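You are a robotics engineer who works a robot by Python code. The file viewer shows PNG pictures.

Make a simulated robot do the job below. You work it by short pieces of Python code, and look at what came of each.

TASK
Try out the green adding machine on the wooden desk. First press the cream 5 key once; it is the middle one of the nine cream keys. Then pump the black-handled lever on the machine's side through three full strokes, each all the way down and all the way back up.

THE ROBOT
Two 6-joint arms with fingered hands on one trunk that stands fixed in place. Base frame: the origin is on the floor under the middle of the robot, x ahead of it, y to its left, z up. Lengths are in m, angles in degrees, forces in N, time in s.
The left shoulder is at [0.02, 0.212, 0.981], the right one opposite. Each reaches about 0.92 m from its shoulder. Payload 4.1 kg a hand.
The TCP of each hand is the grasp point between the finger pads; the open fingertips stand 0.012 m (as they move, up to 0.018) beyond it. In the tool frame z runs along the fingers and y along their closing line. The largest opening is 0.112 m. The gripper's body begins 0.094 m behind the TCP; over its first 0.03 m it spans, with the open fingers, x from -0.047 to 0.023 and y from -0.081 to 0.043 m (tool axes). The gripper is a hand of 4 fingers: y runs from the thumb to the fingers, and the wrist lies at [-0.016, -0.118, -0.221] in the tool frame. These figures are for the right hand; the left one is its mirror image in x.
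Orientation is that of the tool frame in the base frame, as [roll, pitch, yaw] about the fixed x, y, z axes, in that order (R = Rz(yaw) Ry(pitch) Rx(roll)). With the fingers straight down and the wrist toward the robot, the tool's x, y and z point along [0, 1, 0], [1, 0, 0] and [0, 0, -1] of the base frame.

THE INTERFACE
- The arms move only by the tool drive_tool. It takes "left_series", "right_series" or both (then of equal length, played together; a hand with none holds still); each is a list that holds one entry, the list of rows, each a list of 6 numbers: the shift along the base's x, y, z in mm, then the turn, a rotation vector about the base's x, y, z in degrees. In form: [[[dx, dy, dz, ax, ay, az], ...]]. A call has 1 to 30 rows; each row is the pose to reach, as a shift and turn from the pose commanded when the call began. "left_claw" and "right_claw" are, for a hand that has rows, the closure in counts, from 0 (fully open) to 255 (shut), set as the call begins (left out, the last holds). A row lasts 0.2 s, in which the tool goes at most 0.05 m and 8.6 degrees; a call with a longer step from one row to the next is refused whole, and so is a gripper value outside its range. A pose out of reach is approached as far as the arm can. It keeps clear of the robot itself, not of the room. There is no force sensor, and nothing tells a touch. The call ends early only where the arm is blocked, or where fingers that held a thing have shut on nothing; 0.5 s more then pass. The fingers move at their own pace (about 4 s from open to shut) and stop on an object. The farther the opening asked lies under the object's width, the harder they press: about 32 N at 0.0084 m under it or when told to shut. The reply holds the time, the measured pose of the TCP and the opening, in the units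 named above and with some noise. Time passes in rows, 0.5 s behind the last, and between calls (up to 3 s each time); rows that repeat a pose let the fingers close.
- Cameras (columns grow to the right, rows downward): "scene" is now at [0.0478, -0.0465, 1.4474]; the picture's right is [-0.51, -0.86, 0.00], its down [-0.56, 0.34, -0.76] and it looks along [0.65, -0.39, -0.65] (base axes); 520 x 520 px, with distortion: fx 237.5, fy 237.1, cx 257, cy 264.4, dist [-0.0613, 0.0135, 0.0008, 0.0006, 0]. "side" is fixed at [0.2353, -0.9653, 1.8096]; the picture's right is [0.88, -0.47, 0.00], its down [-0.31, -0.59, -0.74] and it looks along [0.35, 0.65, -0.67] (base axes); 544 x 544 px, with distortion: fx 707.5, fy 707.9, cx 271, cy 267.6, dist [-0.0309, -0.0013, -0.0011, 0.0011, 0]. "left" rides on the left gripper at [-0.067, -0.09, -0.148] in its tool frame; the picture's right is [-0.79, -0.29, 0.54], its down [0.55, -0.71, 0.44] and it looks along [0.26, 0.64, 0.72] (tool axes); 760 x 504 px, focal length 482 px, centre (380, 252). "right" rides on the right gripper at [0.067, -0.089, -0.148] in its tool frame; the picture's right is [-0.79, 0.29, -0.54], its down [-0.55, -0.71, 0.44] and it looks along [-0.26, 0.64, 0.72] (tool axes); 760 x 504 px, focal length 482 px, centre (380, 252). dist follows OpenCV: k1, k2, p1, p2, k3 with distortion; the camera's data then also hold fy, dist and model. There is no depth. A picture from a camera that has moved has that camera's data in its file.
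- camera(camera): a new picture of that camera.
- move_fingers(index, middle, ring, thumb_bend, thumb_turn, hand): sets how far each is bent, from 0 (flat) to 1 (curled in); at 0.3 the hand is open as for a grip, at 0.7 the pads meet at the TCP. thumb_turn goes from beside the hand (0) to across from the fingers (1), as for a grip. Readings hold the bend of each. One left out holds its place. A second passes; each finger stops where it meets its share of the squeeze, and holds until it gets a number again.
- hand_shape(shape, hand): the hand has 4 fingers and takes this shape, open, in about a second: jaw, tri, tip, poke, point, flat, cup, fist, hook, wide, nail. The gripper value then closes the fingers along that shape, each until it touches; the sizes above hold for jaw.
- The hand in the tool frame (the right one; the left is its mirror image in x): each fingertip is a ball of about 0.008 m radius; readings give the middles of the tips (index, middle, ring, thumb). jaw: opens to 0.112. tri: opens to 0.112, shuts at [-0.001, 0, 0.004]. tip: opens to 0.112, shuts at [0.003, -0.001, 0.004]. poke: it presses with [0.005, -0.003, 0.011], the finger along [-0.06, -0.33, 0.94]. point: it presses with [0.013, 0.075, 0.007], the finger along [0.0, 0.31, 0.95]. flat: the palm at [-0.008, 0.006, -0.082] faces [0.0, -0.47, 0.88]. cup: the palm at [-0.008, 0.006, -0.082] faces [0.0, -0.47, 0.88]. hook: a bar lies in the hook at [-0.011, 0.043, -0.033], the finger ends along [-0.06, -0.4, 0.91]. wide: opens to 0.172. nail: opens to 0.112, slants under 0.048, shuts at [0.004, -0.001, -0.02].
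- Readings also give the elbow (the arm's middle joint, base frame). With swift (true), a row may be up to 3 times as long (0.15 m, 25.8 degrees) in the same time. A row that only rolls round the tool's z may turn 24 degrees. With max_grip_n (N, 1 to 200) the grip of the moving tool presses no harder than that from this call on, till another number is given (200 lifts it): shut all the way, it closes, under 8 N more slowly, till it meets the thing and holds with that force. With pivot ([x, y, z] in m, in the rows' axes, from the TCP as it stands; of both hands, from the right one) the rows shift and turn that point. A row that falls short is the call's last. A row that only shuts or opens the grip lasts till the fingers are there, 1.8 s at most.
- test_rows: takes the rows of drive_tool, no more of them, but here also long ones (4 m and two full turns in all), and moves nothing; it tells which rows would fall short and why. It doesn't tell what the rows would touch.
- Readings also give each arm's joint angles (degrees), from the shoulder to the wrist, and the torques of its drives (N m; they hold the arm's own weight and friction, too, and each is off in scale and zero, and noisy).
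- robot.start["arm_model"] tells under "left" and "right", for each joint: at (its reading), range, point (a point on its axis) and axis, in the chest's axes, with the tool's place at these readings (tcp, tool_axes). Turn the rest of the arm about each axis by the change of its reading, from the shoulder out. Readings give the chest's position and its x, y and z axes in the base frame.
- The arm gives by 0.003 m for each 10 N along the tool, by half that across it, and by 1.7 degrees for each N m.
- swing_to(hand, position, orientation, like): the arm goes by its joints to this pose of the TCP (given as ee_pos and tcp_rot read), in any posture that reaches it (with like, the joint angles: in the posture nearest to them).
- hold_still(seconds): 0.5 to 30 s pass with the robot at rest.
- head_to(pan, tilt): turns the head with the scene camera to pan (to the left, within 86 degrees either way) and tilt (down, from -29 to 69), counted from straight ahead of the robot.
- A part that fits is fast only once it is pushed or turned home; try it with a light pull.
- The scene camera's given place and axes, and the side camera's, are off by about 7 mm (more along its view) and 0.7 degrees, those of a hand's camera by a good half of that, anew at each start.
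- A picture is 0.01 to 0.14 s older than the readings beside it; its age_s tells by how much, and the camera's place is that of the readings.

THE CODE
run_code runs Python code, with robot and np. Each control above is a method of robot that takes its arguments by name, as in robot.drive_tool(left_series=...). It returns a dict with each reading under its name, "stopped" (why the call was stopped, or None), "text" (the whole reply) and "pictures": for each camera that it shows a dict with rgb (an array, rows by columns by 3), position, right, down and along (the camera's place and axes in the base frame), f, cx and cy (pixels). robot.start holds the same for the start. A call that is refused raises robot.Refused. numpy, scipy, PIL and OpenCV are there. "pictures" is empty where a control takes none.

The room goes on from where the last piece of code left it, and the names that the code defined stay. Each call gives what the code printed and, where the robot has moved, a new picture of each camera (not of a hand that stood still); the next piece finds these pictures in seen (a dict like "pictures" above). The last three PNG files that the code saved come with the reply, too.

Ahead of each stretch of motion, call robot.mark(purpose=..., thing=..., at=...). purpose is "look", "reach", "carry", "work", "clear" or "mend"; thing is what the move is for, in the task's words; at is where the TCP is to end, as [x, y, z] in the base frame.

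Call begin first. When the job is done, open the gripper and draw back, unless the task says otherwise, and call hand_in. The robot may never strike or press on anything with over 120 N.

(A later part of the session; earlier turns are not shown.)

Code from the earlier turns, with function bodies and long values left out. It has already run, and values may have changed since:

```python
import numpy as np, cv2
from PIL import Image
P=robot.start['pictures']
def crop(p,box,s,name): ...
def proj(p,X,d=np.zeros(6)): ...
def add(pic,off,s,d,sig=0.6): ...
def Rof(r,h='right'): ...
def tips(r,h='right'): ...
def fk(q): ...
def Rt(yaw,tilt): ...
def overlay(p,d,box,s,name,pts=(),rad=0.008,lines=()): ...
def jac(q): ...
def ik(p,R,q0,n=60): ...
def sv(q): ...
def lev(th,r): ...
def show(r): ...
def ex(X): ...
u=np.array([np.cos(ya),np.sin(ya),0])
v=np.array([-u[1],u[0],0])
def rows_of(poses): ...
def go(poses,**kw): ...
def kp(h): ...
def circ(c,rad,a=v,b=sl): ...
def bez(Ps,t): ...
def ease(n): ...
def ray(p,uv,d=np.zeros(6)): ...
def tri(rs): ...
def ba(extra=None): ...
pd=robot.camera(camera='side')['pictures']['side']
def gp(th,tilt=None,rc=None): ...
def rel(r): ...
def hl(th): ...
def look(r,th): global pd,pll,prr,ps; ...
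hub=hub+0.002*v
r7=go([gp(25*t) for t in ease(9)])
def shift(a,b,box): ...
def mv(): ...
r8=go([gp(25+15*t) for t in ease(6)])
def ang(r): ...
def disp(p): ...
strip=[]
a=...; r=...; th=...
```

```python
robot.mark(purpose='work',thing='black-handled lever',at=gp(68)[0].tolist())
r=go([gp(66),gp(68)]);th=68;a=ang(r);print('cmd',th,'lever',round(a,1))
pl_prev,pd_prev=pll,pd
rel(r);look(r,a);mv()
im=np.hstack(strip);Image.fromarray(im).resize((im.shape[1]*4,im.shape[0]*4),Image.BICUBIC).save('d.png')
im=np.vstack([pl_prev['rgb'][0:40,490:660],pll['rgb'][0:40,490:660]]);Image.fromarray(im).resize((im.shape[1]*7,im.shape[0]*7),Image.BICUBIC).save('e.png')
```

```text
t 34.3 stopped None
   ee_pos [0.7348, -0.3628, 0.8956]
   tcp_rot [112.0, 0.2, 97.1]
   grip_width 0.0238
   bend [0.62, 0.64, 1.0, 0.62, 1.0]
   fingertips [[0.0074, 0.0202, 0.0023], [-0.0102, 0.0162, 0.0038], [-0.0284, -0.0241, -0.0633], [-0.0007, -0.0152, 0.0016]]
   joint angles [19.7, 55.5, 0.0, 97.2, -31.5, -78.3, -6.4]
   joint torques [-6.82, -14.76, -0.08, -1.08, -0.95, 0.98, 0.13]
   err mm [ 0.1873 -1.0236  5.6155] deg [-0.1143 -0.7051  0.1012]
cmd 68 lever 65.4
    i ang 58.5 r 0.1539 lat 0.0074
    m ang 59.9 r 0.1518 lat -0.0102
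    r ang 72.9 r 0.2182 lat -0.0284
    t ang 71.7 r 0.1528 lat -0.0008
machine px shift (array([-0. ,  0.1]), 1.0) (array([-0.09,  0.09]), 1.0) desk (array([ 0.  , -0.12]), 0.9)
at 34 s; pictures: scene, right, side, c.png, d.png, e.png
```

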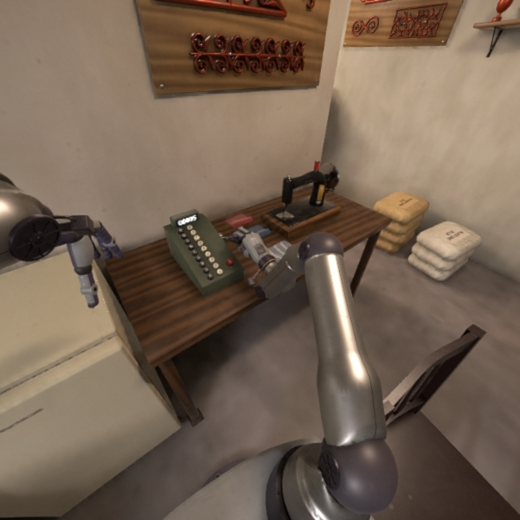

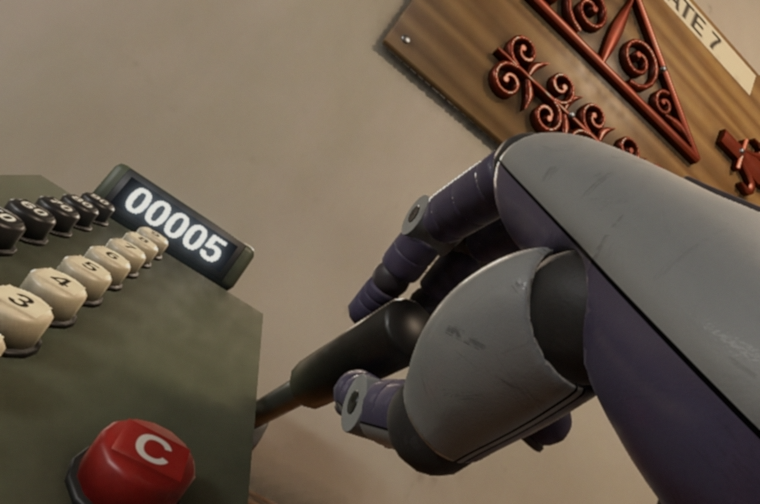

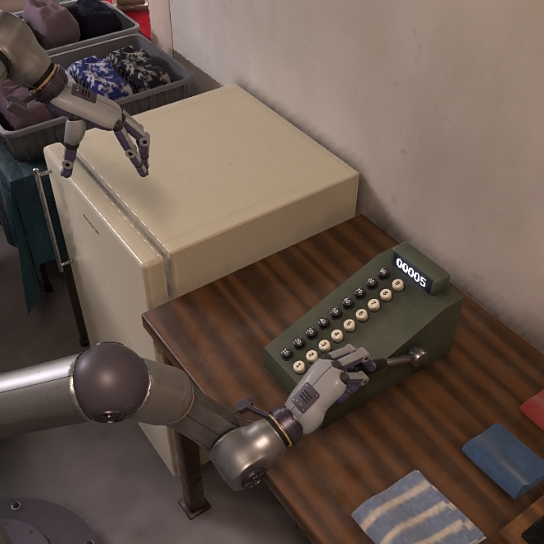

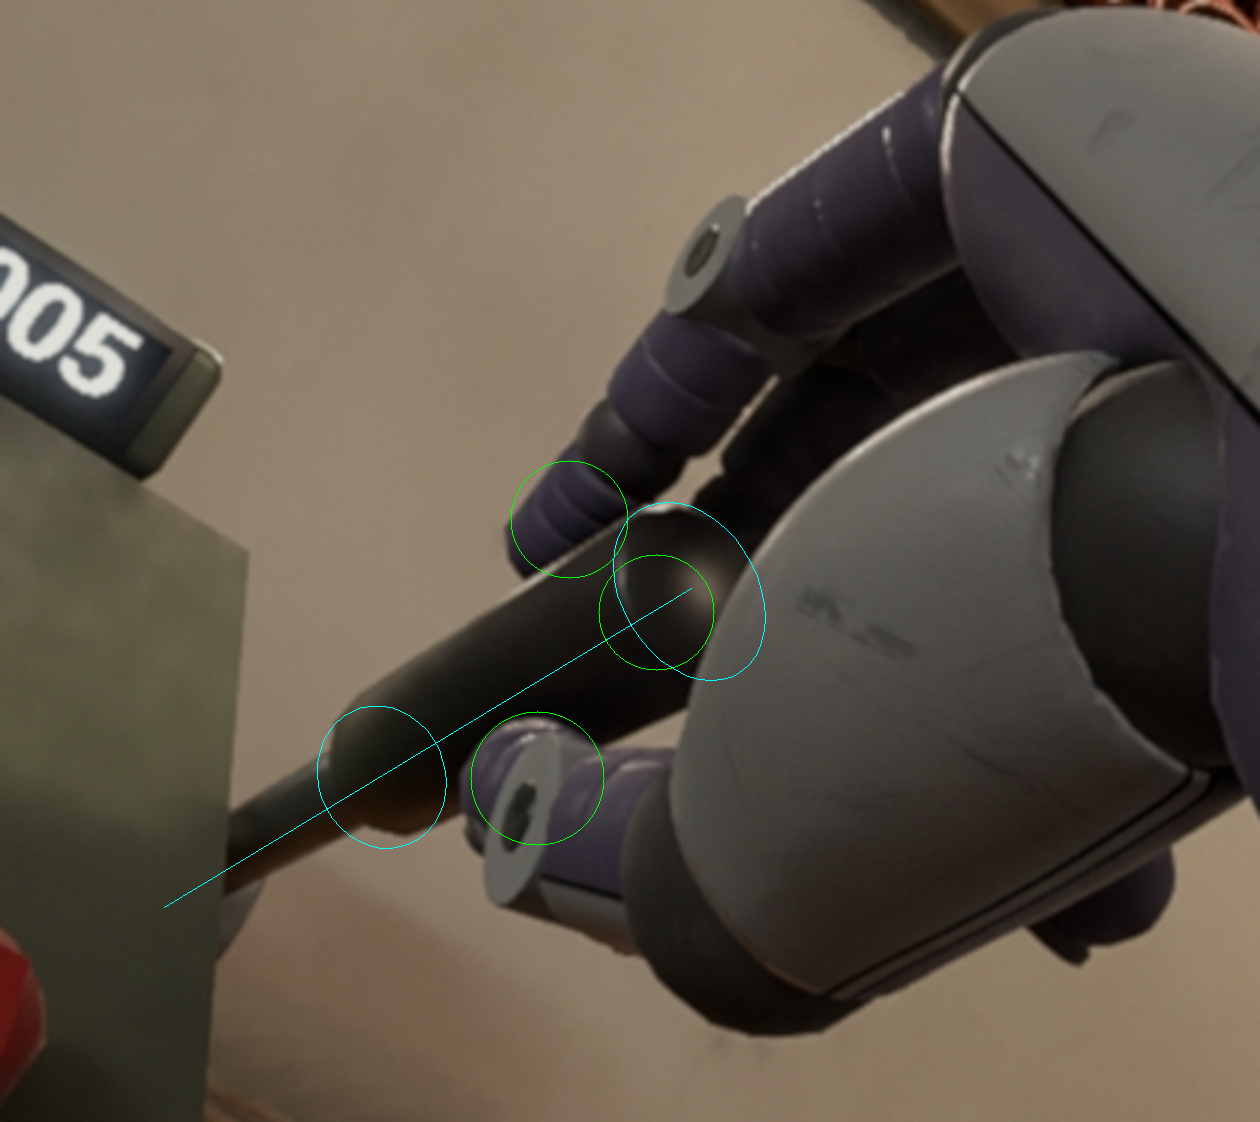

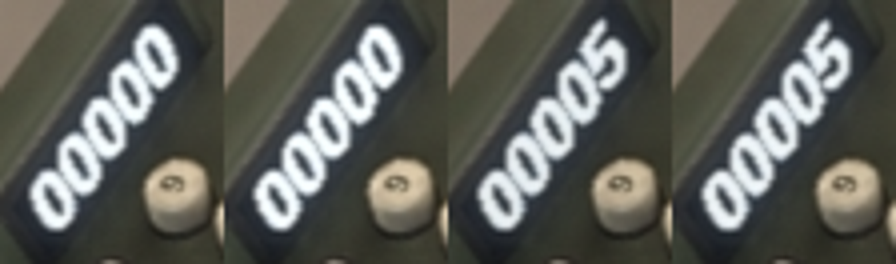

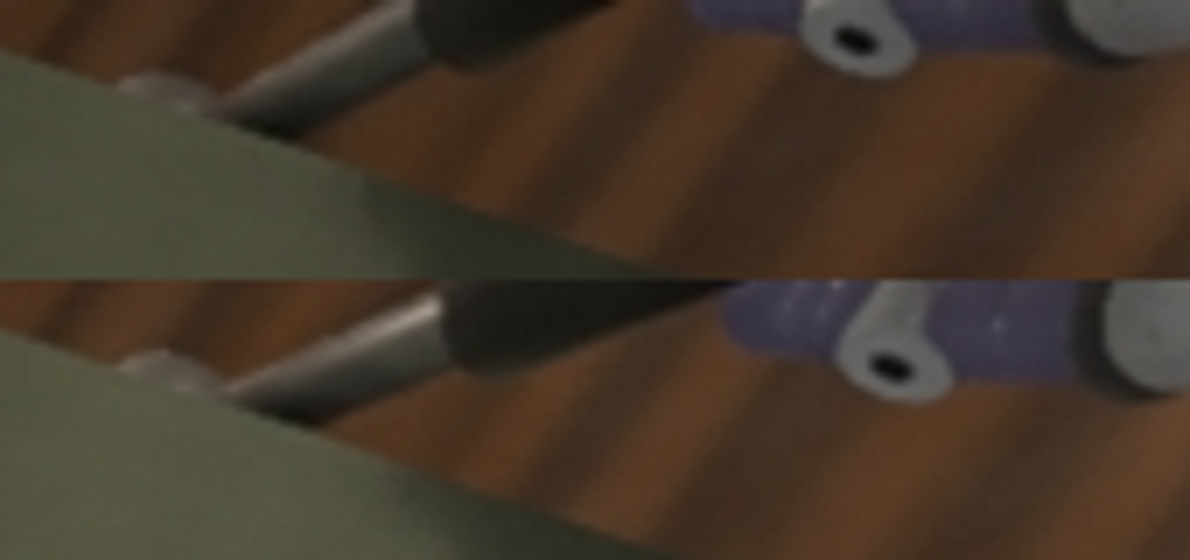

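```python
robot.mark(purpose='work',thing='black-handled lever',at=gp(75)[0].tolist())
fr=[pll]
while th<76:
    a0=a
    r=go([gp(th+2),gp(th+4)]);th+=4
    a=ang(r);print('cmd',th,'lever',round(a,1))
    fr.append(robot.camera(camera='left')['pictures']['left'])
    if r['stopped'] or a-a0<3.0: break
rel(r);look(r,a);mv()
im=np.vstack([f['rgb'][0:40,490:660] for f in fr]);Image.fromarray(im).resize((im.shape[1]*7,im.shape[0]*7),Image.BICUBIC).save('b.png')
```

```text
t 35.2 stopped None
   ee_pos [0.7316, -0.3647, 0.887]
   tcp_rot [111.6, 0.1, 96.8]
   grip_width 0.0233
   bend [0.61, 0.64, 1.0, 0.63, 1.0]
   fingertips [[0.008, 0.0216, 0.0042], [-0.0114, 0.0172, 0.0043], [-0.0284, -0.0241, -0.0633], [0.0002, -0.0147, 0.0022]]
   joint angles [20.2, 56.6, 0.0, 97.3, -31.7, -80.0, -6.9]
   joint torques [-6.47, -13.37, -0.12, 0.5, -0.92, 1.56, 0.1]
   err mm [ 0.511  -2.481   6.7671] deg [-0.0512 -0.4091 -0.1997]
cmd 72 lever 68.6
t 36.1 stopped None
   ee_pos [0.728, -0.3657, 0.8806]
   tcp_rot [110.7, 0.3, 97.0]
   grip_width 0.0274
   bend [0.57, 0.6, 1.0, 0.64, 1.0]
   fingertips [[0.0084, 0.026, 0.0039], [-0.0106, 0.0218, 0.0047], [-0.0284, -0.0241, -0.0633], [0.0008, -0.009, 0.0]]
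   joint angles [20.8, 57.5, 0.0, 97.2, -32.4, -81.5, -7.1]
   joint torques [-5.51, -7.26, -0.14, 3.15, -1.02, 3.65, 0.05]
   err mm [-0.2638 -3.1261 10.2971] deg [-0.1393 -1.3269  0.0034]
cmd 76 lever 69.4
    i ang 62.4 r 0.1524 lat 0.0064
    m ang 64.0 r 0.1512 lat -0.0126
    r ang 77.6 r 0.2210 lat -0.0303
    t ang 75.5 r 0.1561 lat -0.0013
machine px shift (array([-0.07,  0.22]), 1.0) (array([-0.2 ,  0.13]), 1.0) desk (array([-0.07, -0.14]), 0.85)
at 36 s; pictures: scene, right, side, a.png, c.png, b.png
```

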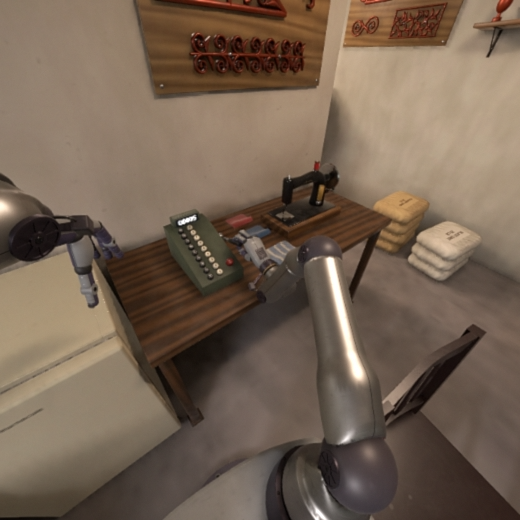

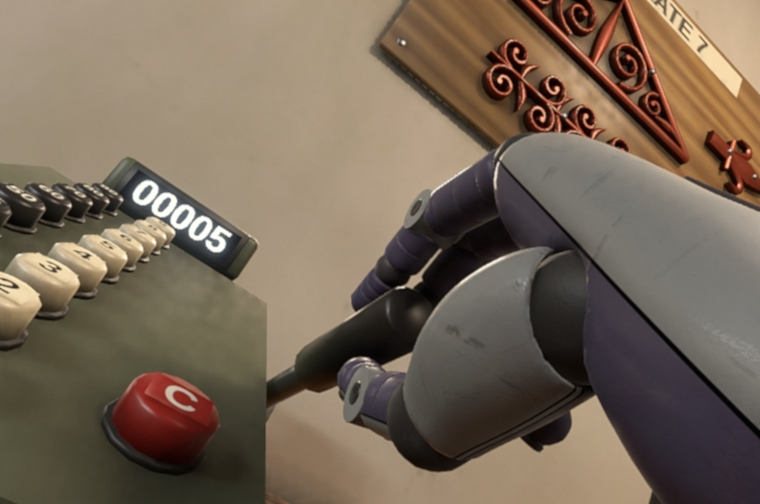

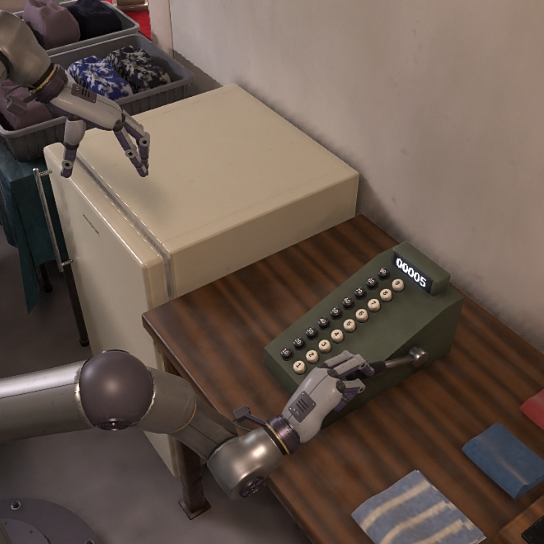

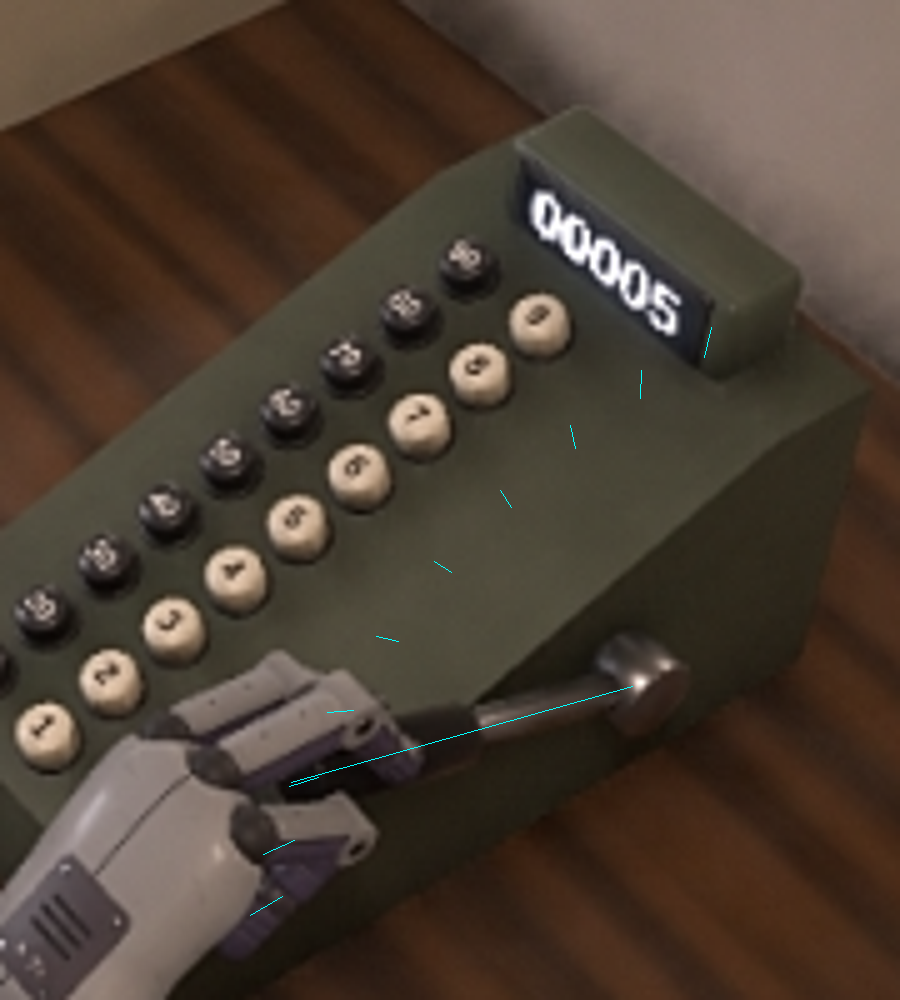

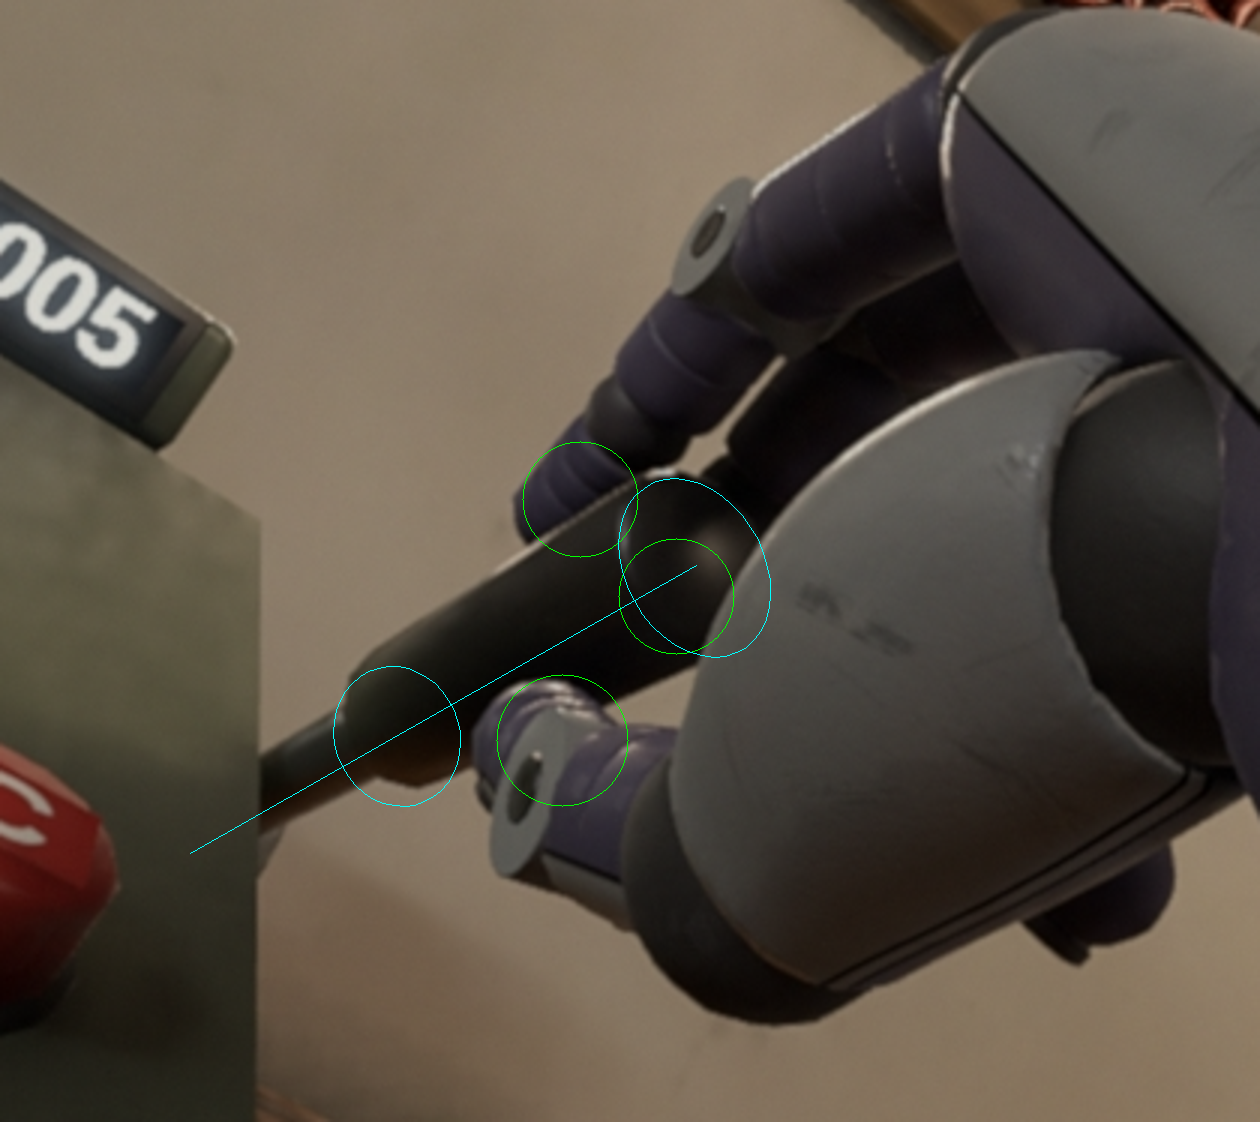

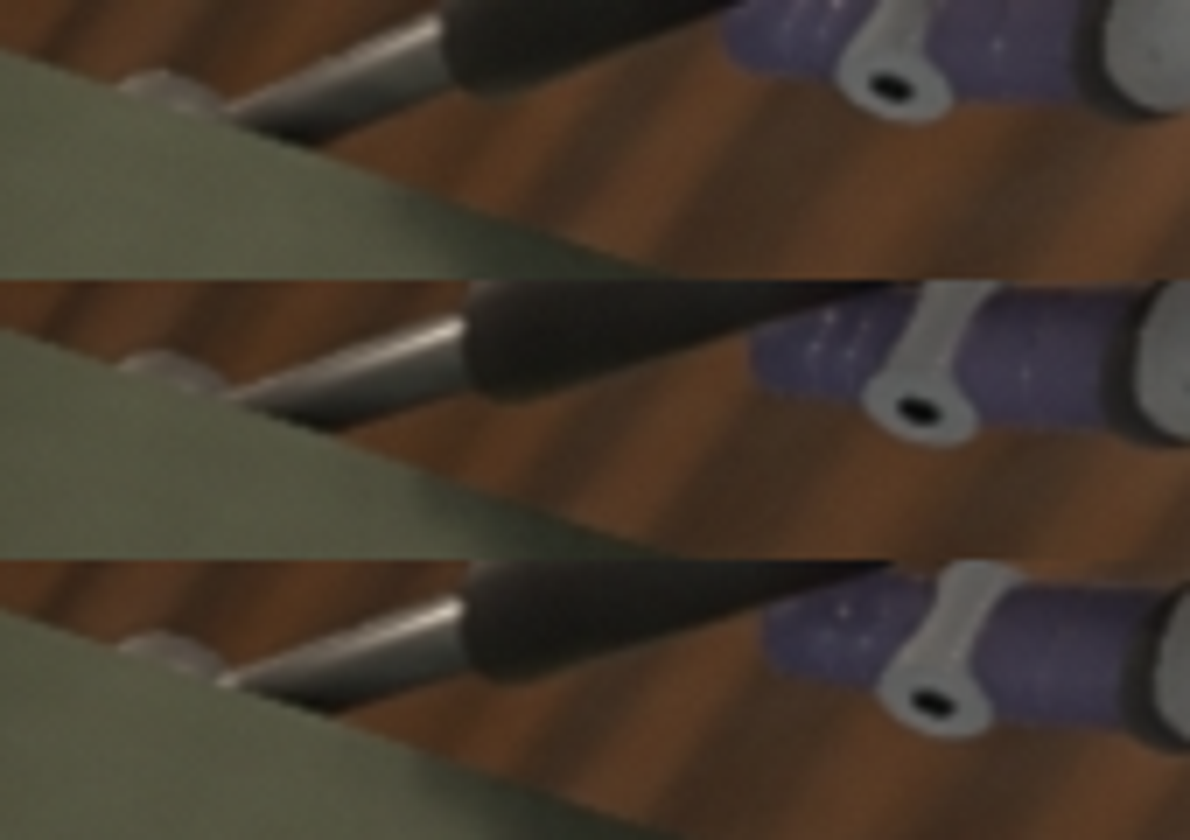

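```python
robot.mark(purpose='work',thing='black-handled lever',at=gp(-0.5)[0].tolist())
r=go([gp(76+(-0.5-76)*t) for t in ease(15)]);a=ang(r);print(a);rel(r);look(r,0);mv()
def cmp_top():
    im=np.hstack([f['rgb'][0:30,480:535] for f in (P['left'],pll)]);A=np.array(Image.fromarray(im).resize((1100,300),Image.BICUBIC))
    im=np.hstack([f['rgb'][305:375,395:450] for f in (P['side'],pd)]);B=np.array(Image.fromarray(im).resize((1100,700),Image.BICUBIC))
    Image.fromarray(np.vstack([A,B])).save('b.png')
cmp_top()
```

```text
t 39.4 stopped None
   ee_pos [0.8673, -0.3454, 0.9849]
   tcp_rot [138.6, 0.1, 94.7]
   grip_width 0.0319
   bend [0.56, 0.6, 1.0, 0.58, 1.0]
   fingertips [[0.009, 0.028, 0.0035], [-0.0112, 0.0209, 0.0059], [-0.0284, -0.0241, -0.0633], [-0.001, -0.0181, 0.0012]]
   joint angles [7.6, 57.9, 0.0, 52.6, -45.0, -11.1, 22.2]
   joint torques [-10.97, -20.65, -0.43, -6.43, -0.73, -2.53, 0.14]
   err mm [-5.677  -1.0994  1.0283] deg [-0.3194  2.5822 -0.3022]
1.1072699297160042
    i ang -5.6 r 0.1686 lat 0.0087
    m ang -4.2 r 0.1618 lat -0.0113
    r ang 20.4 r 0.1958 lat -0.0250
    t ang 8.2 r 0.1405 lat 0.0002
machine px shift (array([-0.03,  0.3 ]), 0.98) (array([-0.25,  0.77]), 0.9) desk (array([-0.19, -0.11]), 0.97)
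at 39 s; pictures: scene, right, side, a.png, c.png, b.png
```

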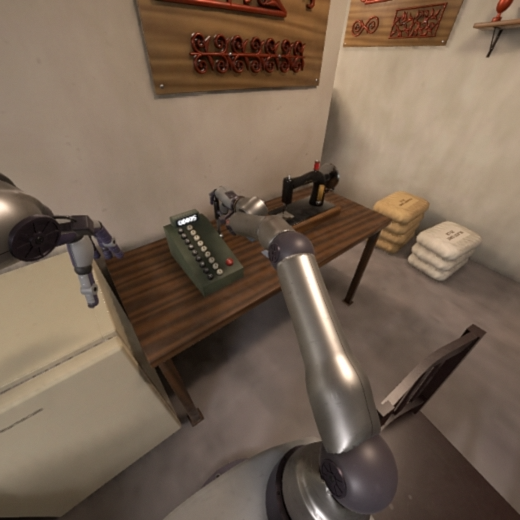

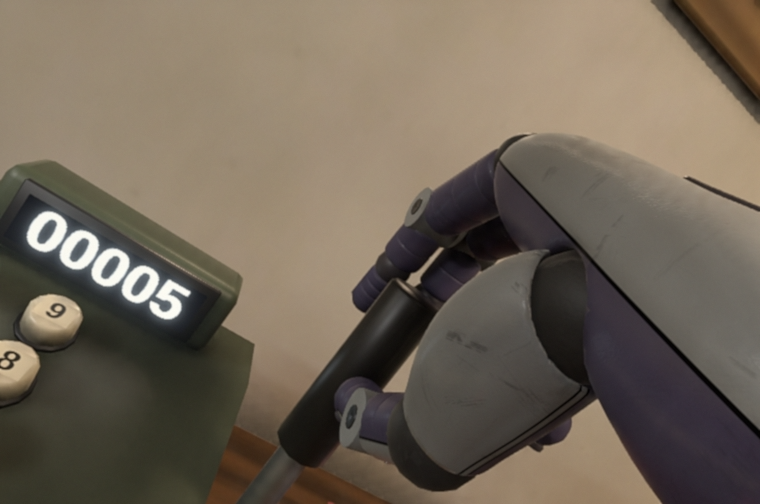

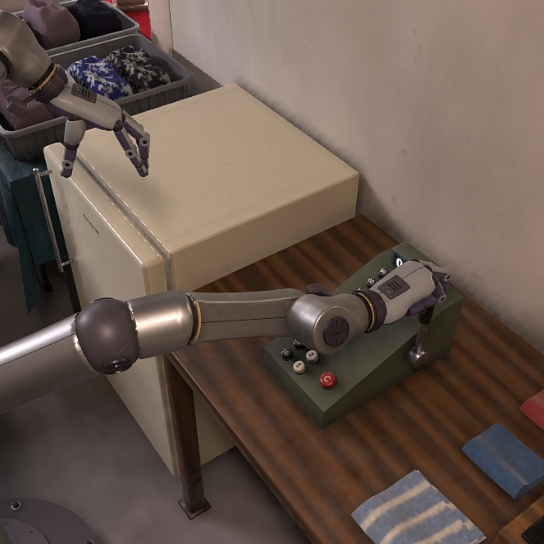

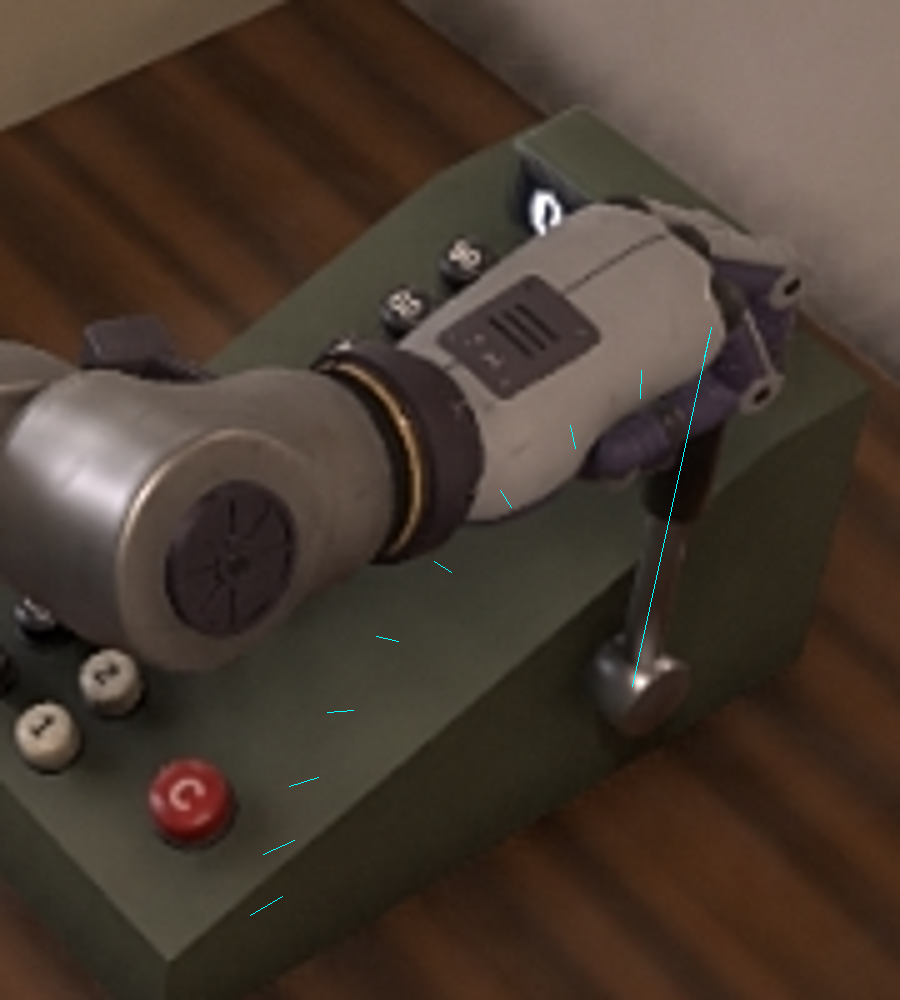

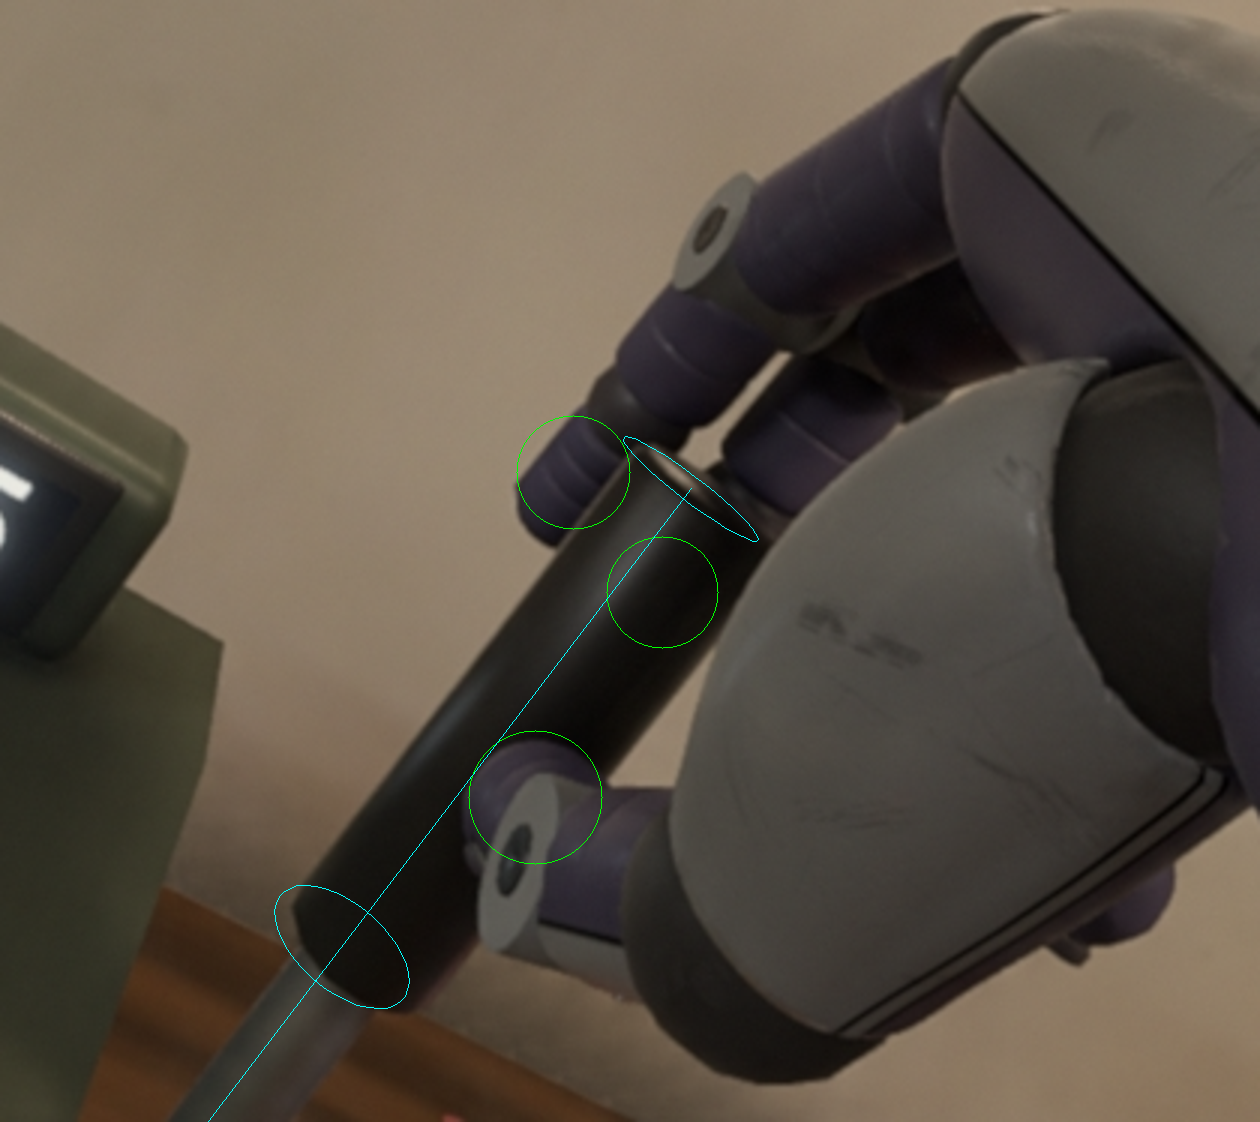

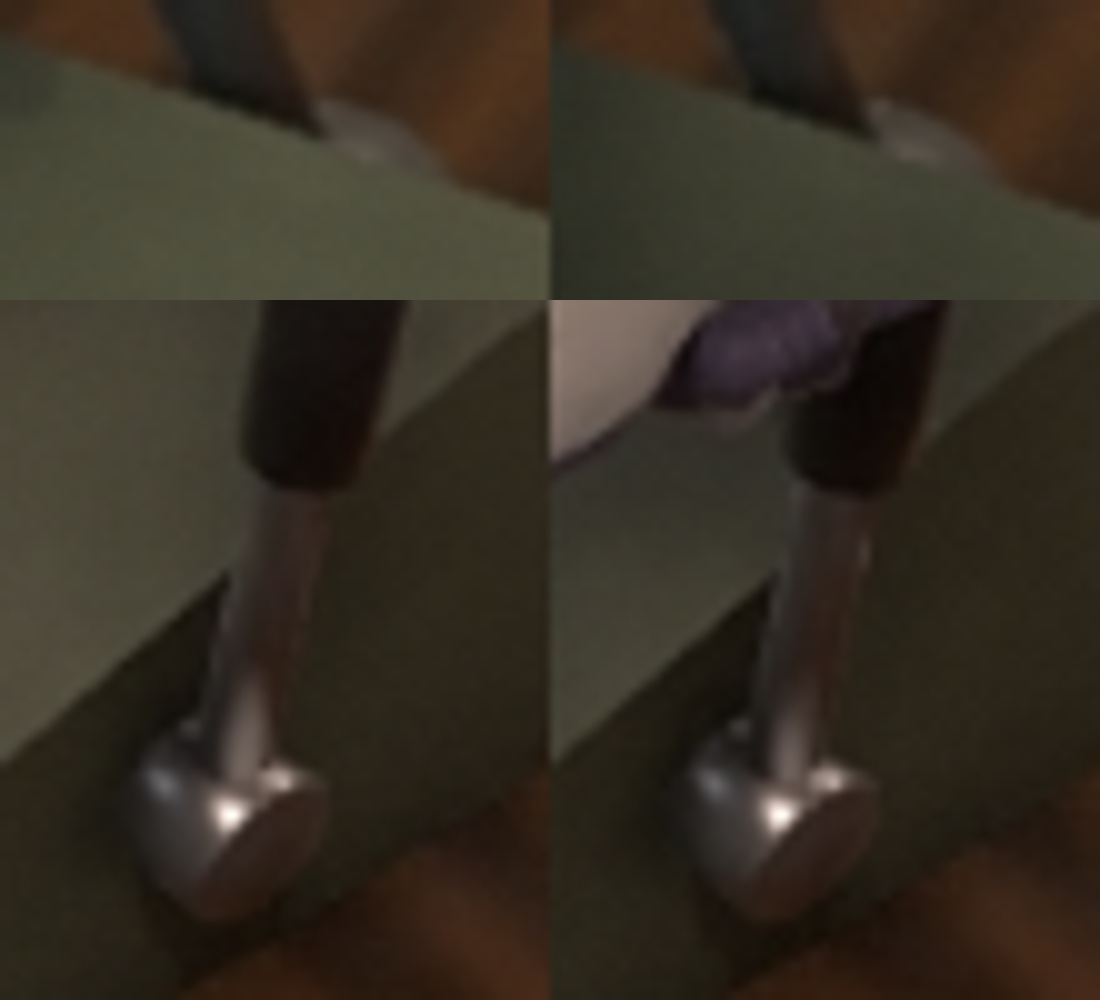

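```python
TOP,BOT=-2.0,73.5
robot.mark(purpose='work',thing='black-handled lever',at=gp(BOT)[0].tolist())
r=go([gp(TOP)]+[gp(TOP+(BOT-TOP)*t) for t in ease(14)]);a=ang(r);print('bottom',a);rel(r)
b2=robot.camera(camera='left')['pictures']['left']
if not r['stopped'] and a>68.3:
    robot.mark(purpose='work',thing='black-handled lever',at=gp(TOP)[0].tolist())
    r=go([gp(BOT+(TOP-BOT)*t) for t in ease(15)]);a=ang(r);print('top',a);rel(r)
look(r,0);mv();cmp_top()
im=np.vstack([f['rgb'][0:66,380:660] for f in (fr[-1],b2)]);Image.fromarray(im).resize((im.shape[1]*4,im.shape[0]*4),Image.BICUBIC).save('a.png')
```

```text
t 42.8 stopped None
   ee_pos [0.729, -0.3639, 0.8841]
   tcp_rot [111.0, 0.1, 96.7]
   grip_width 0.0262
   bend [0.6, 0.61, 1.0, 0.62, 1.0]
   fingertips [[0.008, 0.0231, 0.0035], [-0.0109, 0.02, 0.0048], [-0.0284, -0.0241, -0.0633], [-0.002, -0.012, 0.001]]
   joint angles [20.4, 57.1, 0.0, 97.5, -31.7, -81.0, -7.2]
   joint torques [-5.35, -11.99, -0.05, 0.51, -0.46, 2.09, 0.06]
   err mm [-0.949  -1.5378  7.5673] deg [ 0.02   -1.0048 -0.2991]
bottom 69.04117370724686
    i ang 62.2 r 0.1528 lat 0.0075
    m ang 63.3 r 0.1514 lat -0.0114
    r ang 76.6 r 0.2208 lat -0.0283
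    t ang 75.2 r 0.1552 lat -0.0024
t 46.3 stopped None
   ee_pos [0.8704, -0.3457, 0.9895]
   tcp_rot [137.5, 0.2, 94.8]
   grip_width 0.0296
   bend [0.59, 0.62, 1.0, 0.57, 1.0]
   fingertips [[0.008, 0.0231, 0.0035], [-0.0119, 0.0177, 0.0046], [-0.0284, -0.0241, -0.0633], [-0.0022, -0.0226, 0.0019]]
   joint angles [7.7, 58.6, 0.0, 51.1, -45.9, -11.5, 23.0]
   joint torques [-9.59, -16.08, -0.19, -4.94, -0.62, -1.73, 0.01]
   err mm [-6.4204 -1.8822  5.7128] deg [-0.3274  1.4774 -0.2026]
top 1.144017757158885
    i ang -5.2 r 0.1702 lat 0.0073
    m ang -4.0 r 0.1655 lat -0.0125
    r ang 19.4 r 0.1982 lat -0.0257
    t ang 8.0 r 0.1412 lat -0.0016
machine px shift (array([-0.24,  0.59]), 0.98) (array([-0.55,  0.96]), 0.9) desk (array([-0.46, -0.1 ]), 0.97)
at 46 s; pictures: scene, right, side, c.png, b.png, a.png
```

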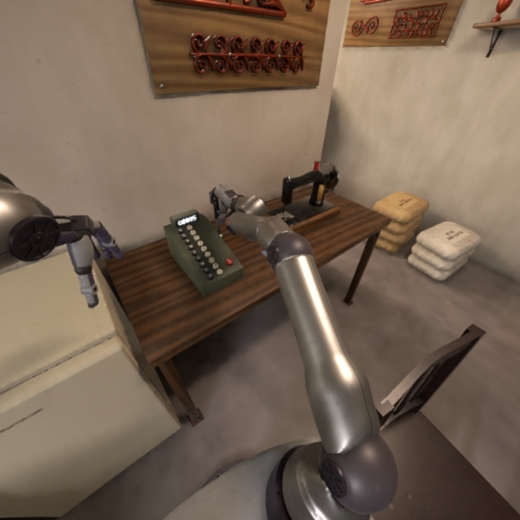

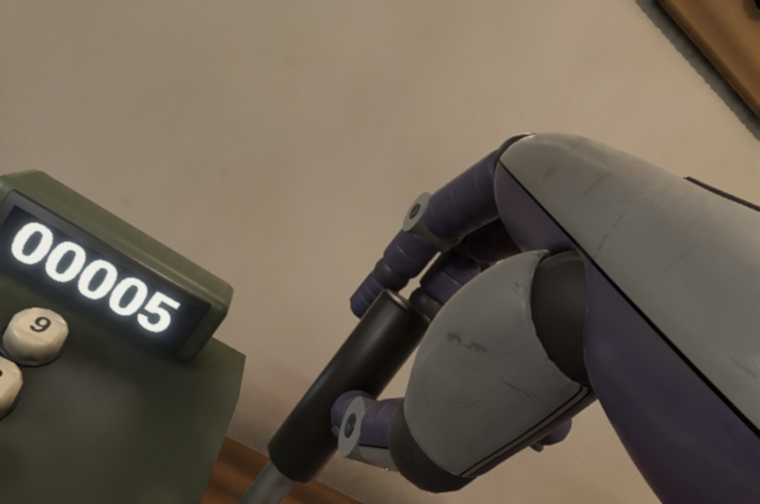

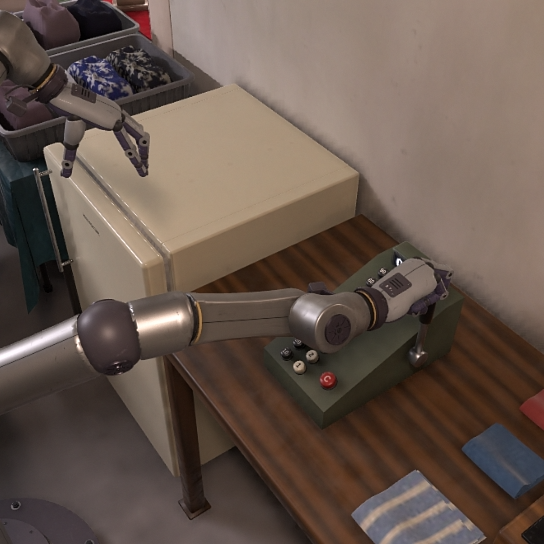

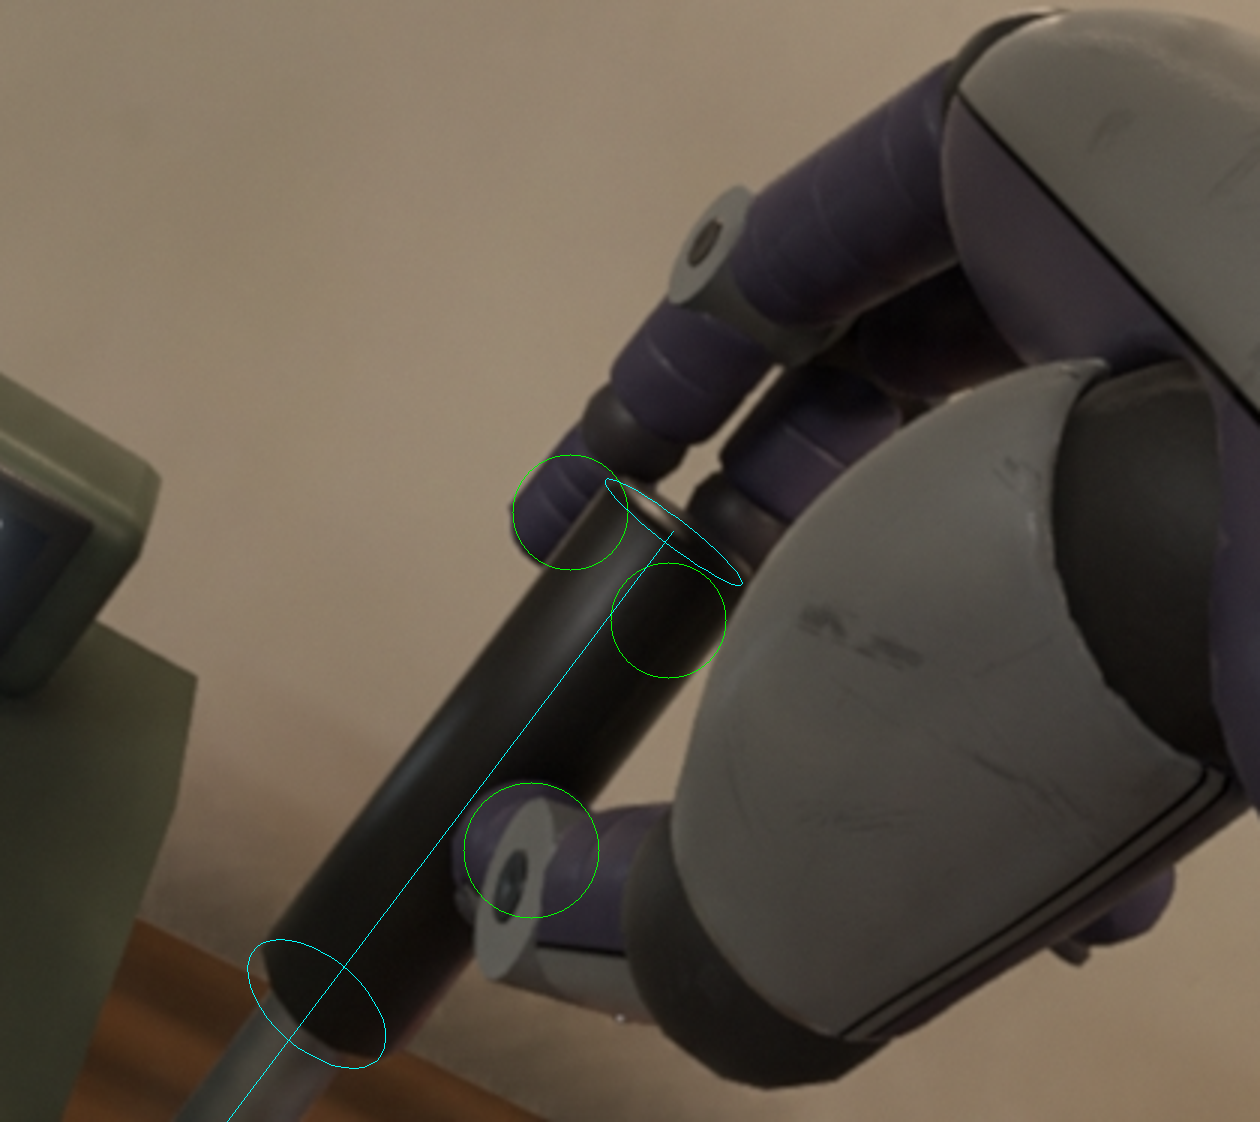

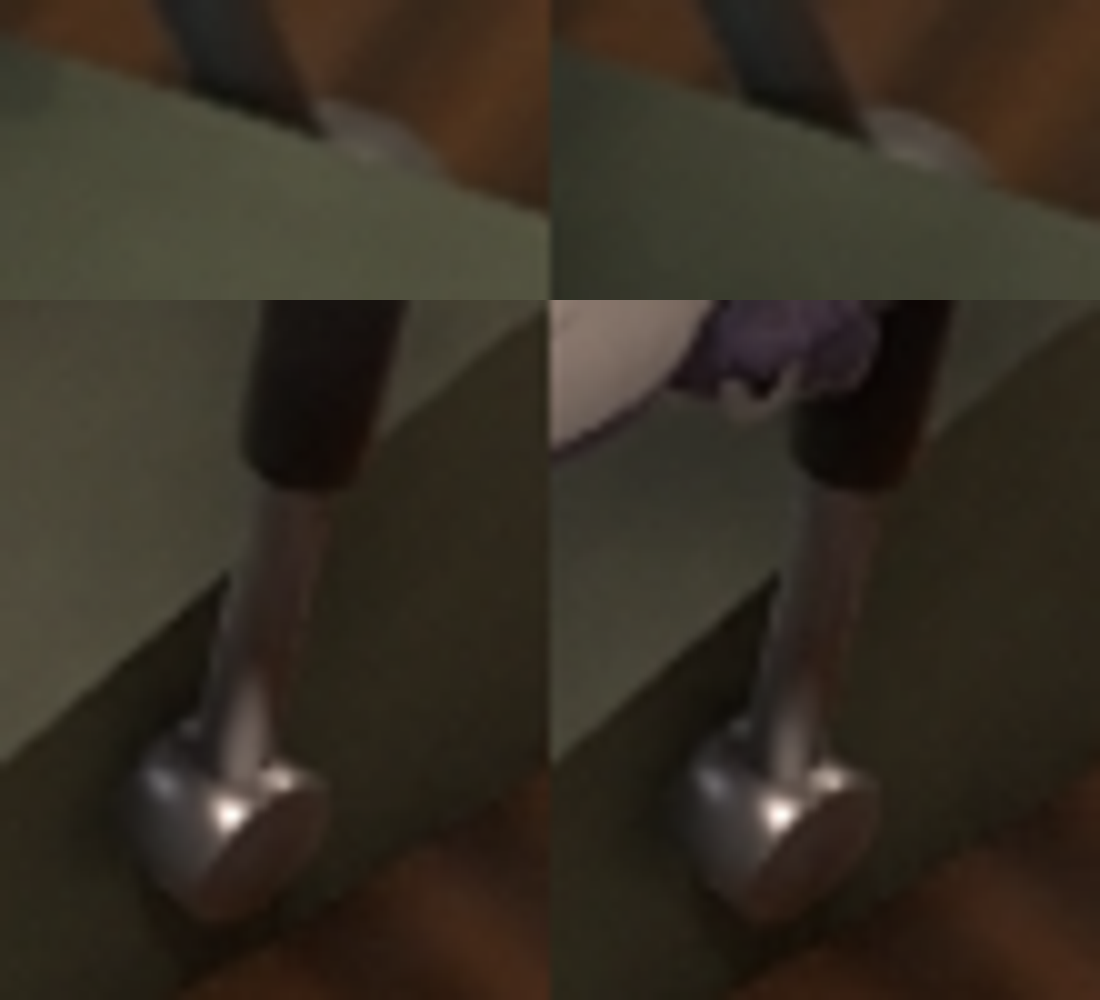

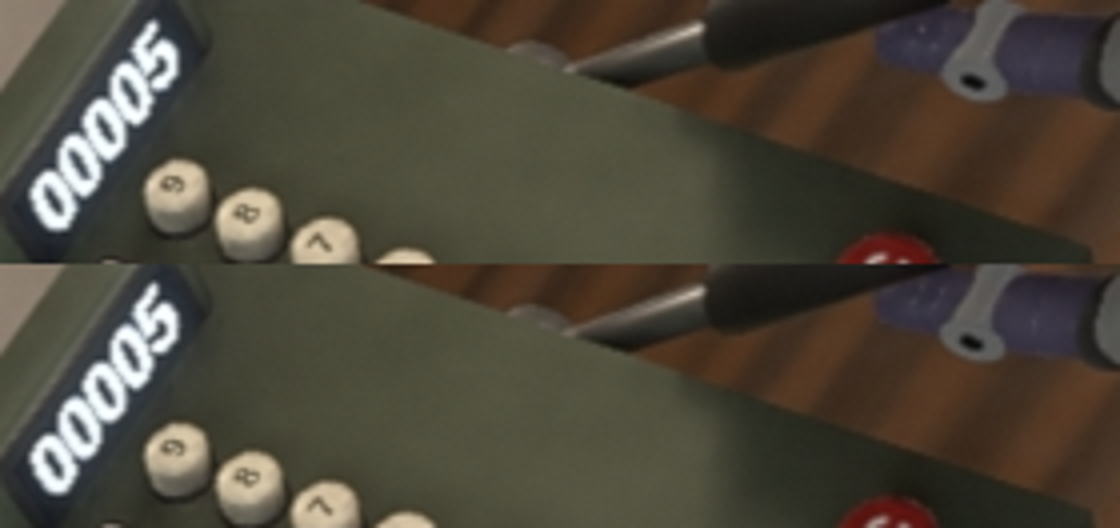

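```python
robot.mark(purpose='work',thing='black-handled lever',at=gp(BOT)[0].tolist())
r=go([gp(TOP+(BOT-TOP)*t) for t in ease(14)]);a=ang(r);print('bottom',a);rel(r)
b3=robot.camera(camera='left')['pictures']['left']
if not r['stopped'] and a>68.3:
    TOP=-1.5
    robot.mark(purpose='work',thing='black-handled lever',at=gp(TOP)[0].tolist())
    r=go([gp(BOT+(TOP-BOT)*t) for t in ease(15)]);a=ang(r);print('top',a);rel(r)
look(r,0);mv();cmp_top()
im=np.vstack([f['rgb'][0:66,380:660] for f in (fr[-1],b3)]);Image.fromarray(im).resize((im.shape[1]*4,im.shape[0]*4),Image.BICUBIC).save('a.png')
```

```text
t 49.5 stopped None
   ee_pos [0.7301, -0.3648, 0.8853]
   tcp_rot [110.8, 0.3, 97.1]
   grip_width 0.0247
   bend [0.61, 0.62, 1.0, 0.63, 1.0]
   fingertips [[0.0079, 0.0209, 0.0033], [-0.0105, 0.0189, 0.0049], [-0.0284, -0.0241, -0.0633], [-0.0023, -0.0138, 0.0013]]
   joint angles [20.5, 57.0, 0.0, 97.4, -32.3, -80.9, -7.0]
   joint torques [-6.23, -11.27, -0.2, 0.9, -0.87, 2.39, 0.08]
   err mm [ 0.151  -2.4378  8.7673] deg [-0.1504 -1.2277  0.1031]
bottom 69.12949021123832
    i ang 62.4 r 0.1526 lat 0.0066
    m ang 63.1 r 0.1508 lat -0.0119
    r ang 76.2 r 0.2199 lat -0.0298
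    t ang 75.4 r 0.1544 lat -0.0038
t 52.8 stopped None
   ee_pos [0.8697, -0.3456, 0.9859]
   tcp_rot [138.6, 0.2, 94.6]
   grip_width 0.0295
   bend [0.56, 0.61, 1.0, 0.58, 1.0]
   fingertips [[0.0078, 0.0254, 0.005], [-0.0105, 0.0189, 0.0049], [-0.0284, -0.0241, -0.0633], [-0.0044, -0.0199, 0.0011]]
   joint angles [7.7, 58.5, 0.0, 51.5, -47.2, -10.8, 24.4]
   joint torques [-10.79, -19.76, -0.12, -6.12, -0.57, -2.46, 0.03]
   err mm [-5.8395 -1.6213  2.0734] deg [-0.4168  2.5742 -0.4045]
top 0.8128963615240186
    i ang -6.1 r 0.1669 lat 0.0071
    m ang -4.3 r 0.1622 lat -0.0110
    r ang 19.7 r 0.1960 lat -0.0254
    t ang 7.9 r 0.1403 lat -0.0036
machine px shift (array([-0.1 ,  0.38]), 0.98) (array([-0.33,  0.78]), 0.91) desk (array([-0.22, -0.05]), 0.97)
at 53 s; pictures: scene, right, side, c.png, b.png, a.png
```

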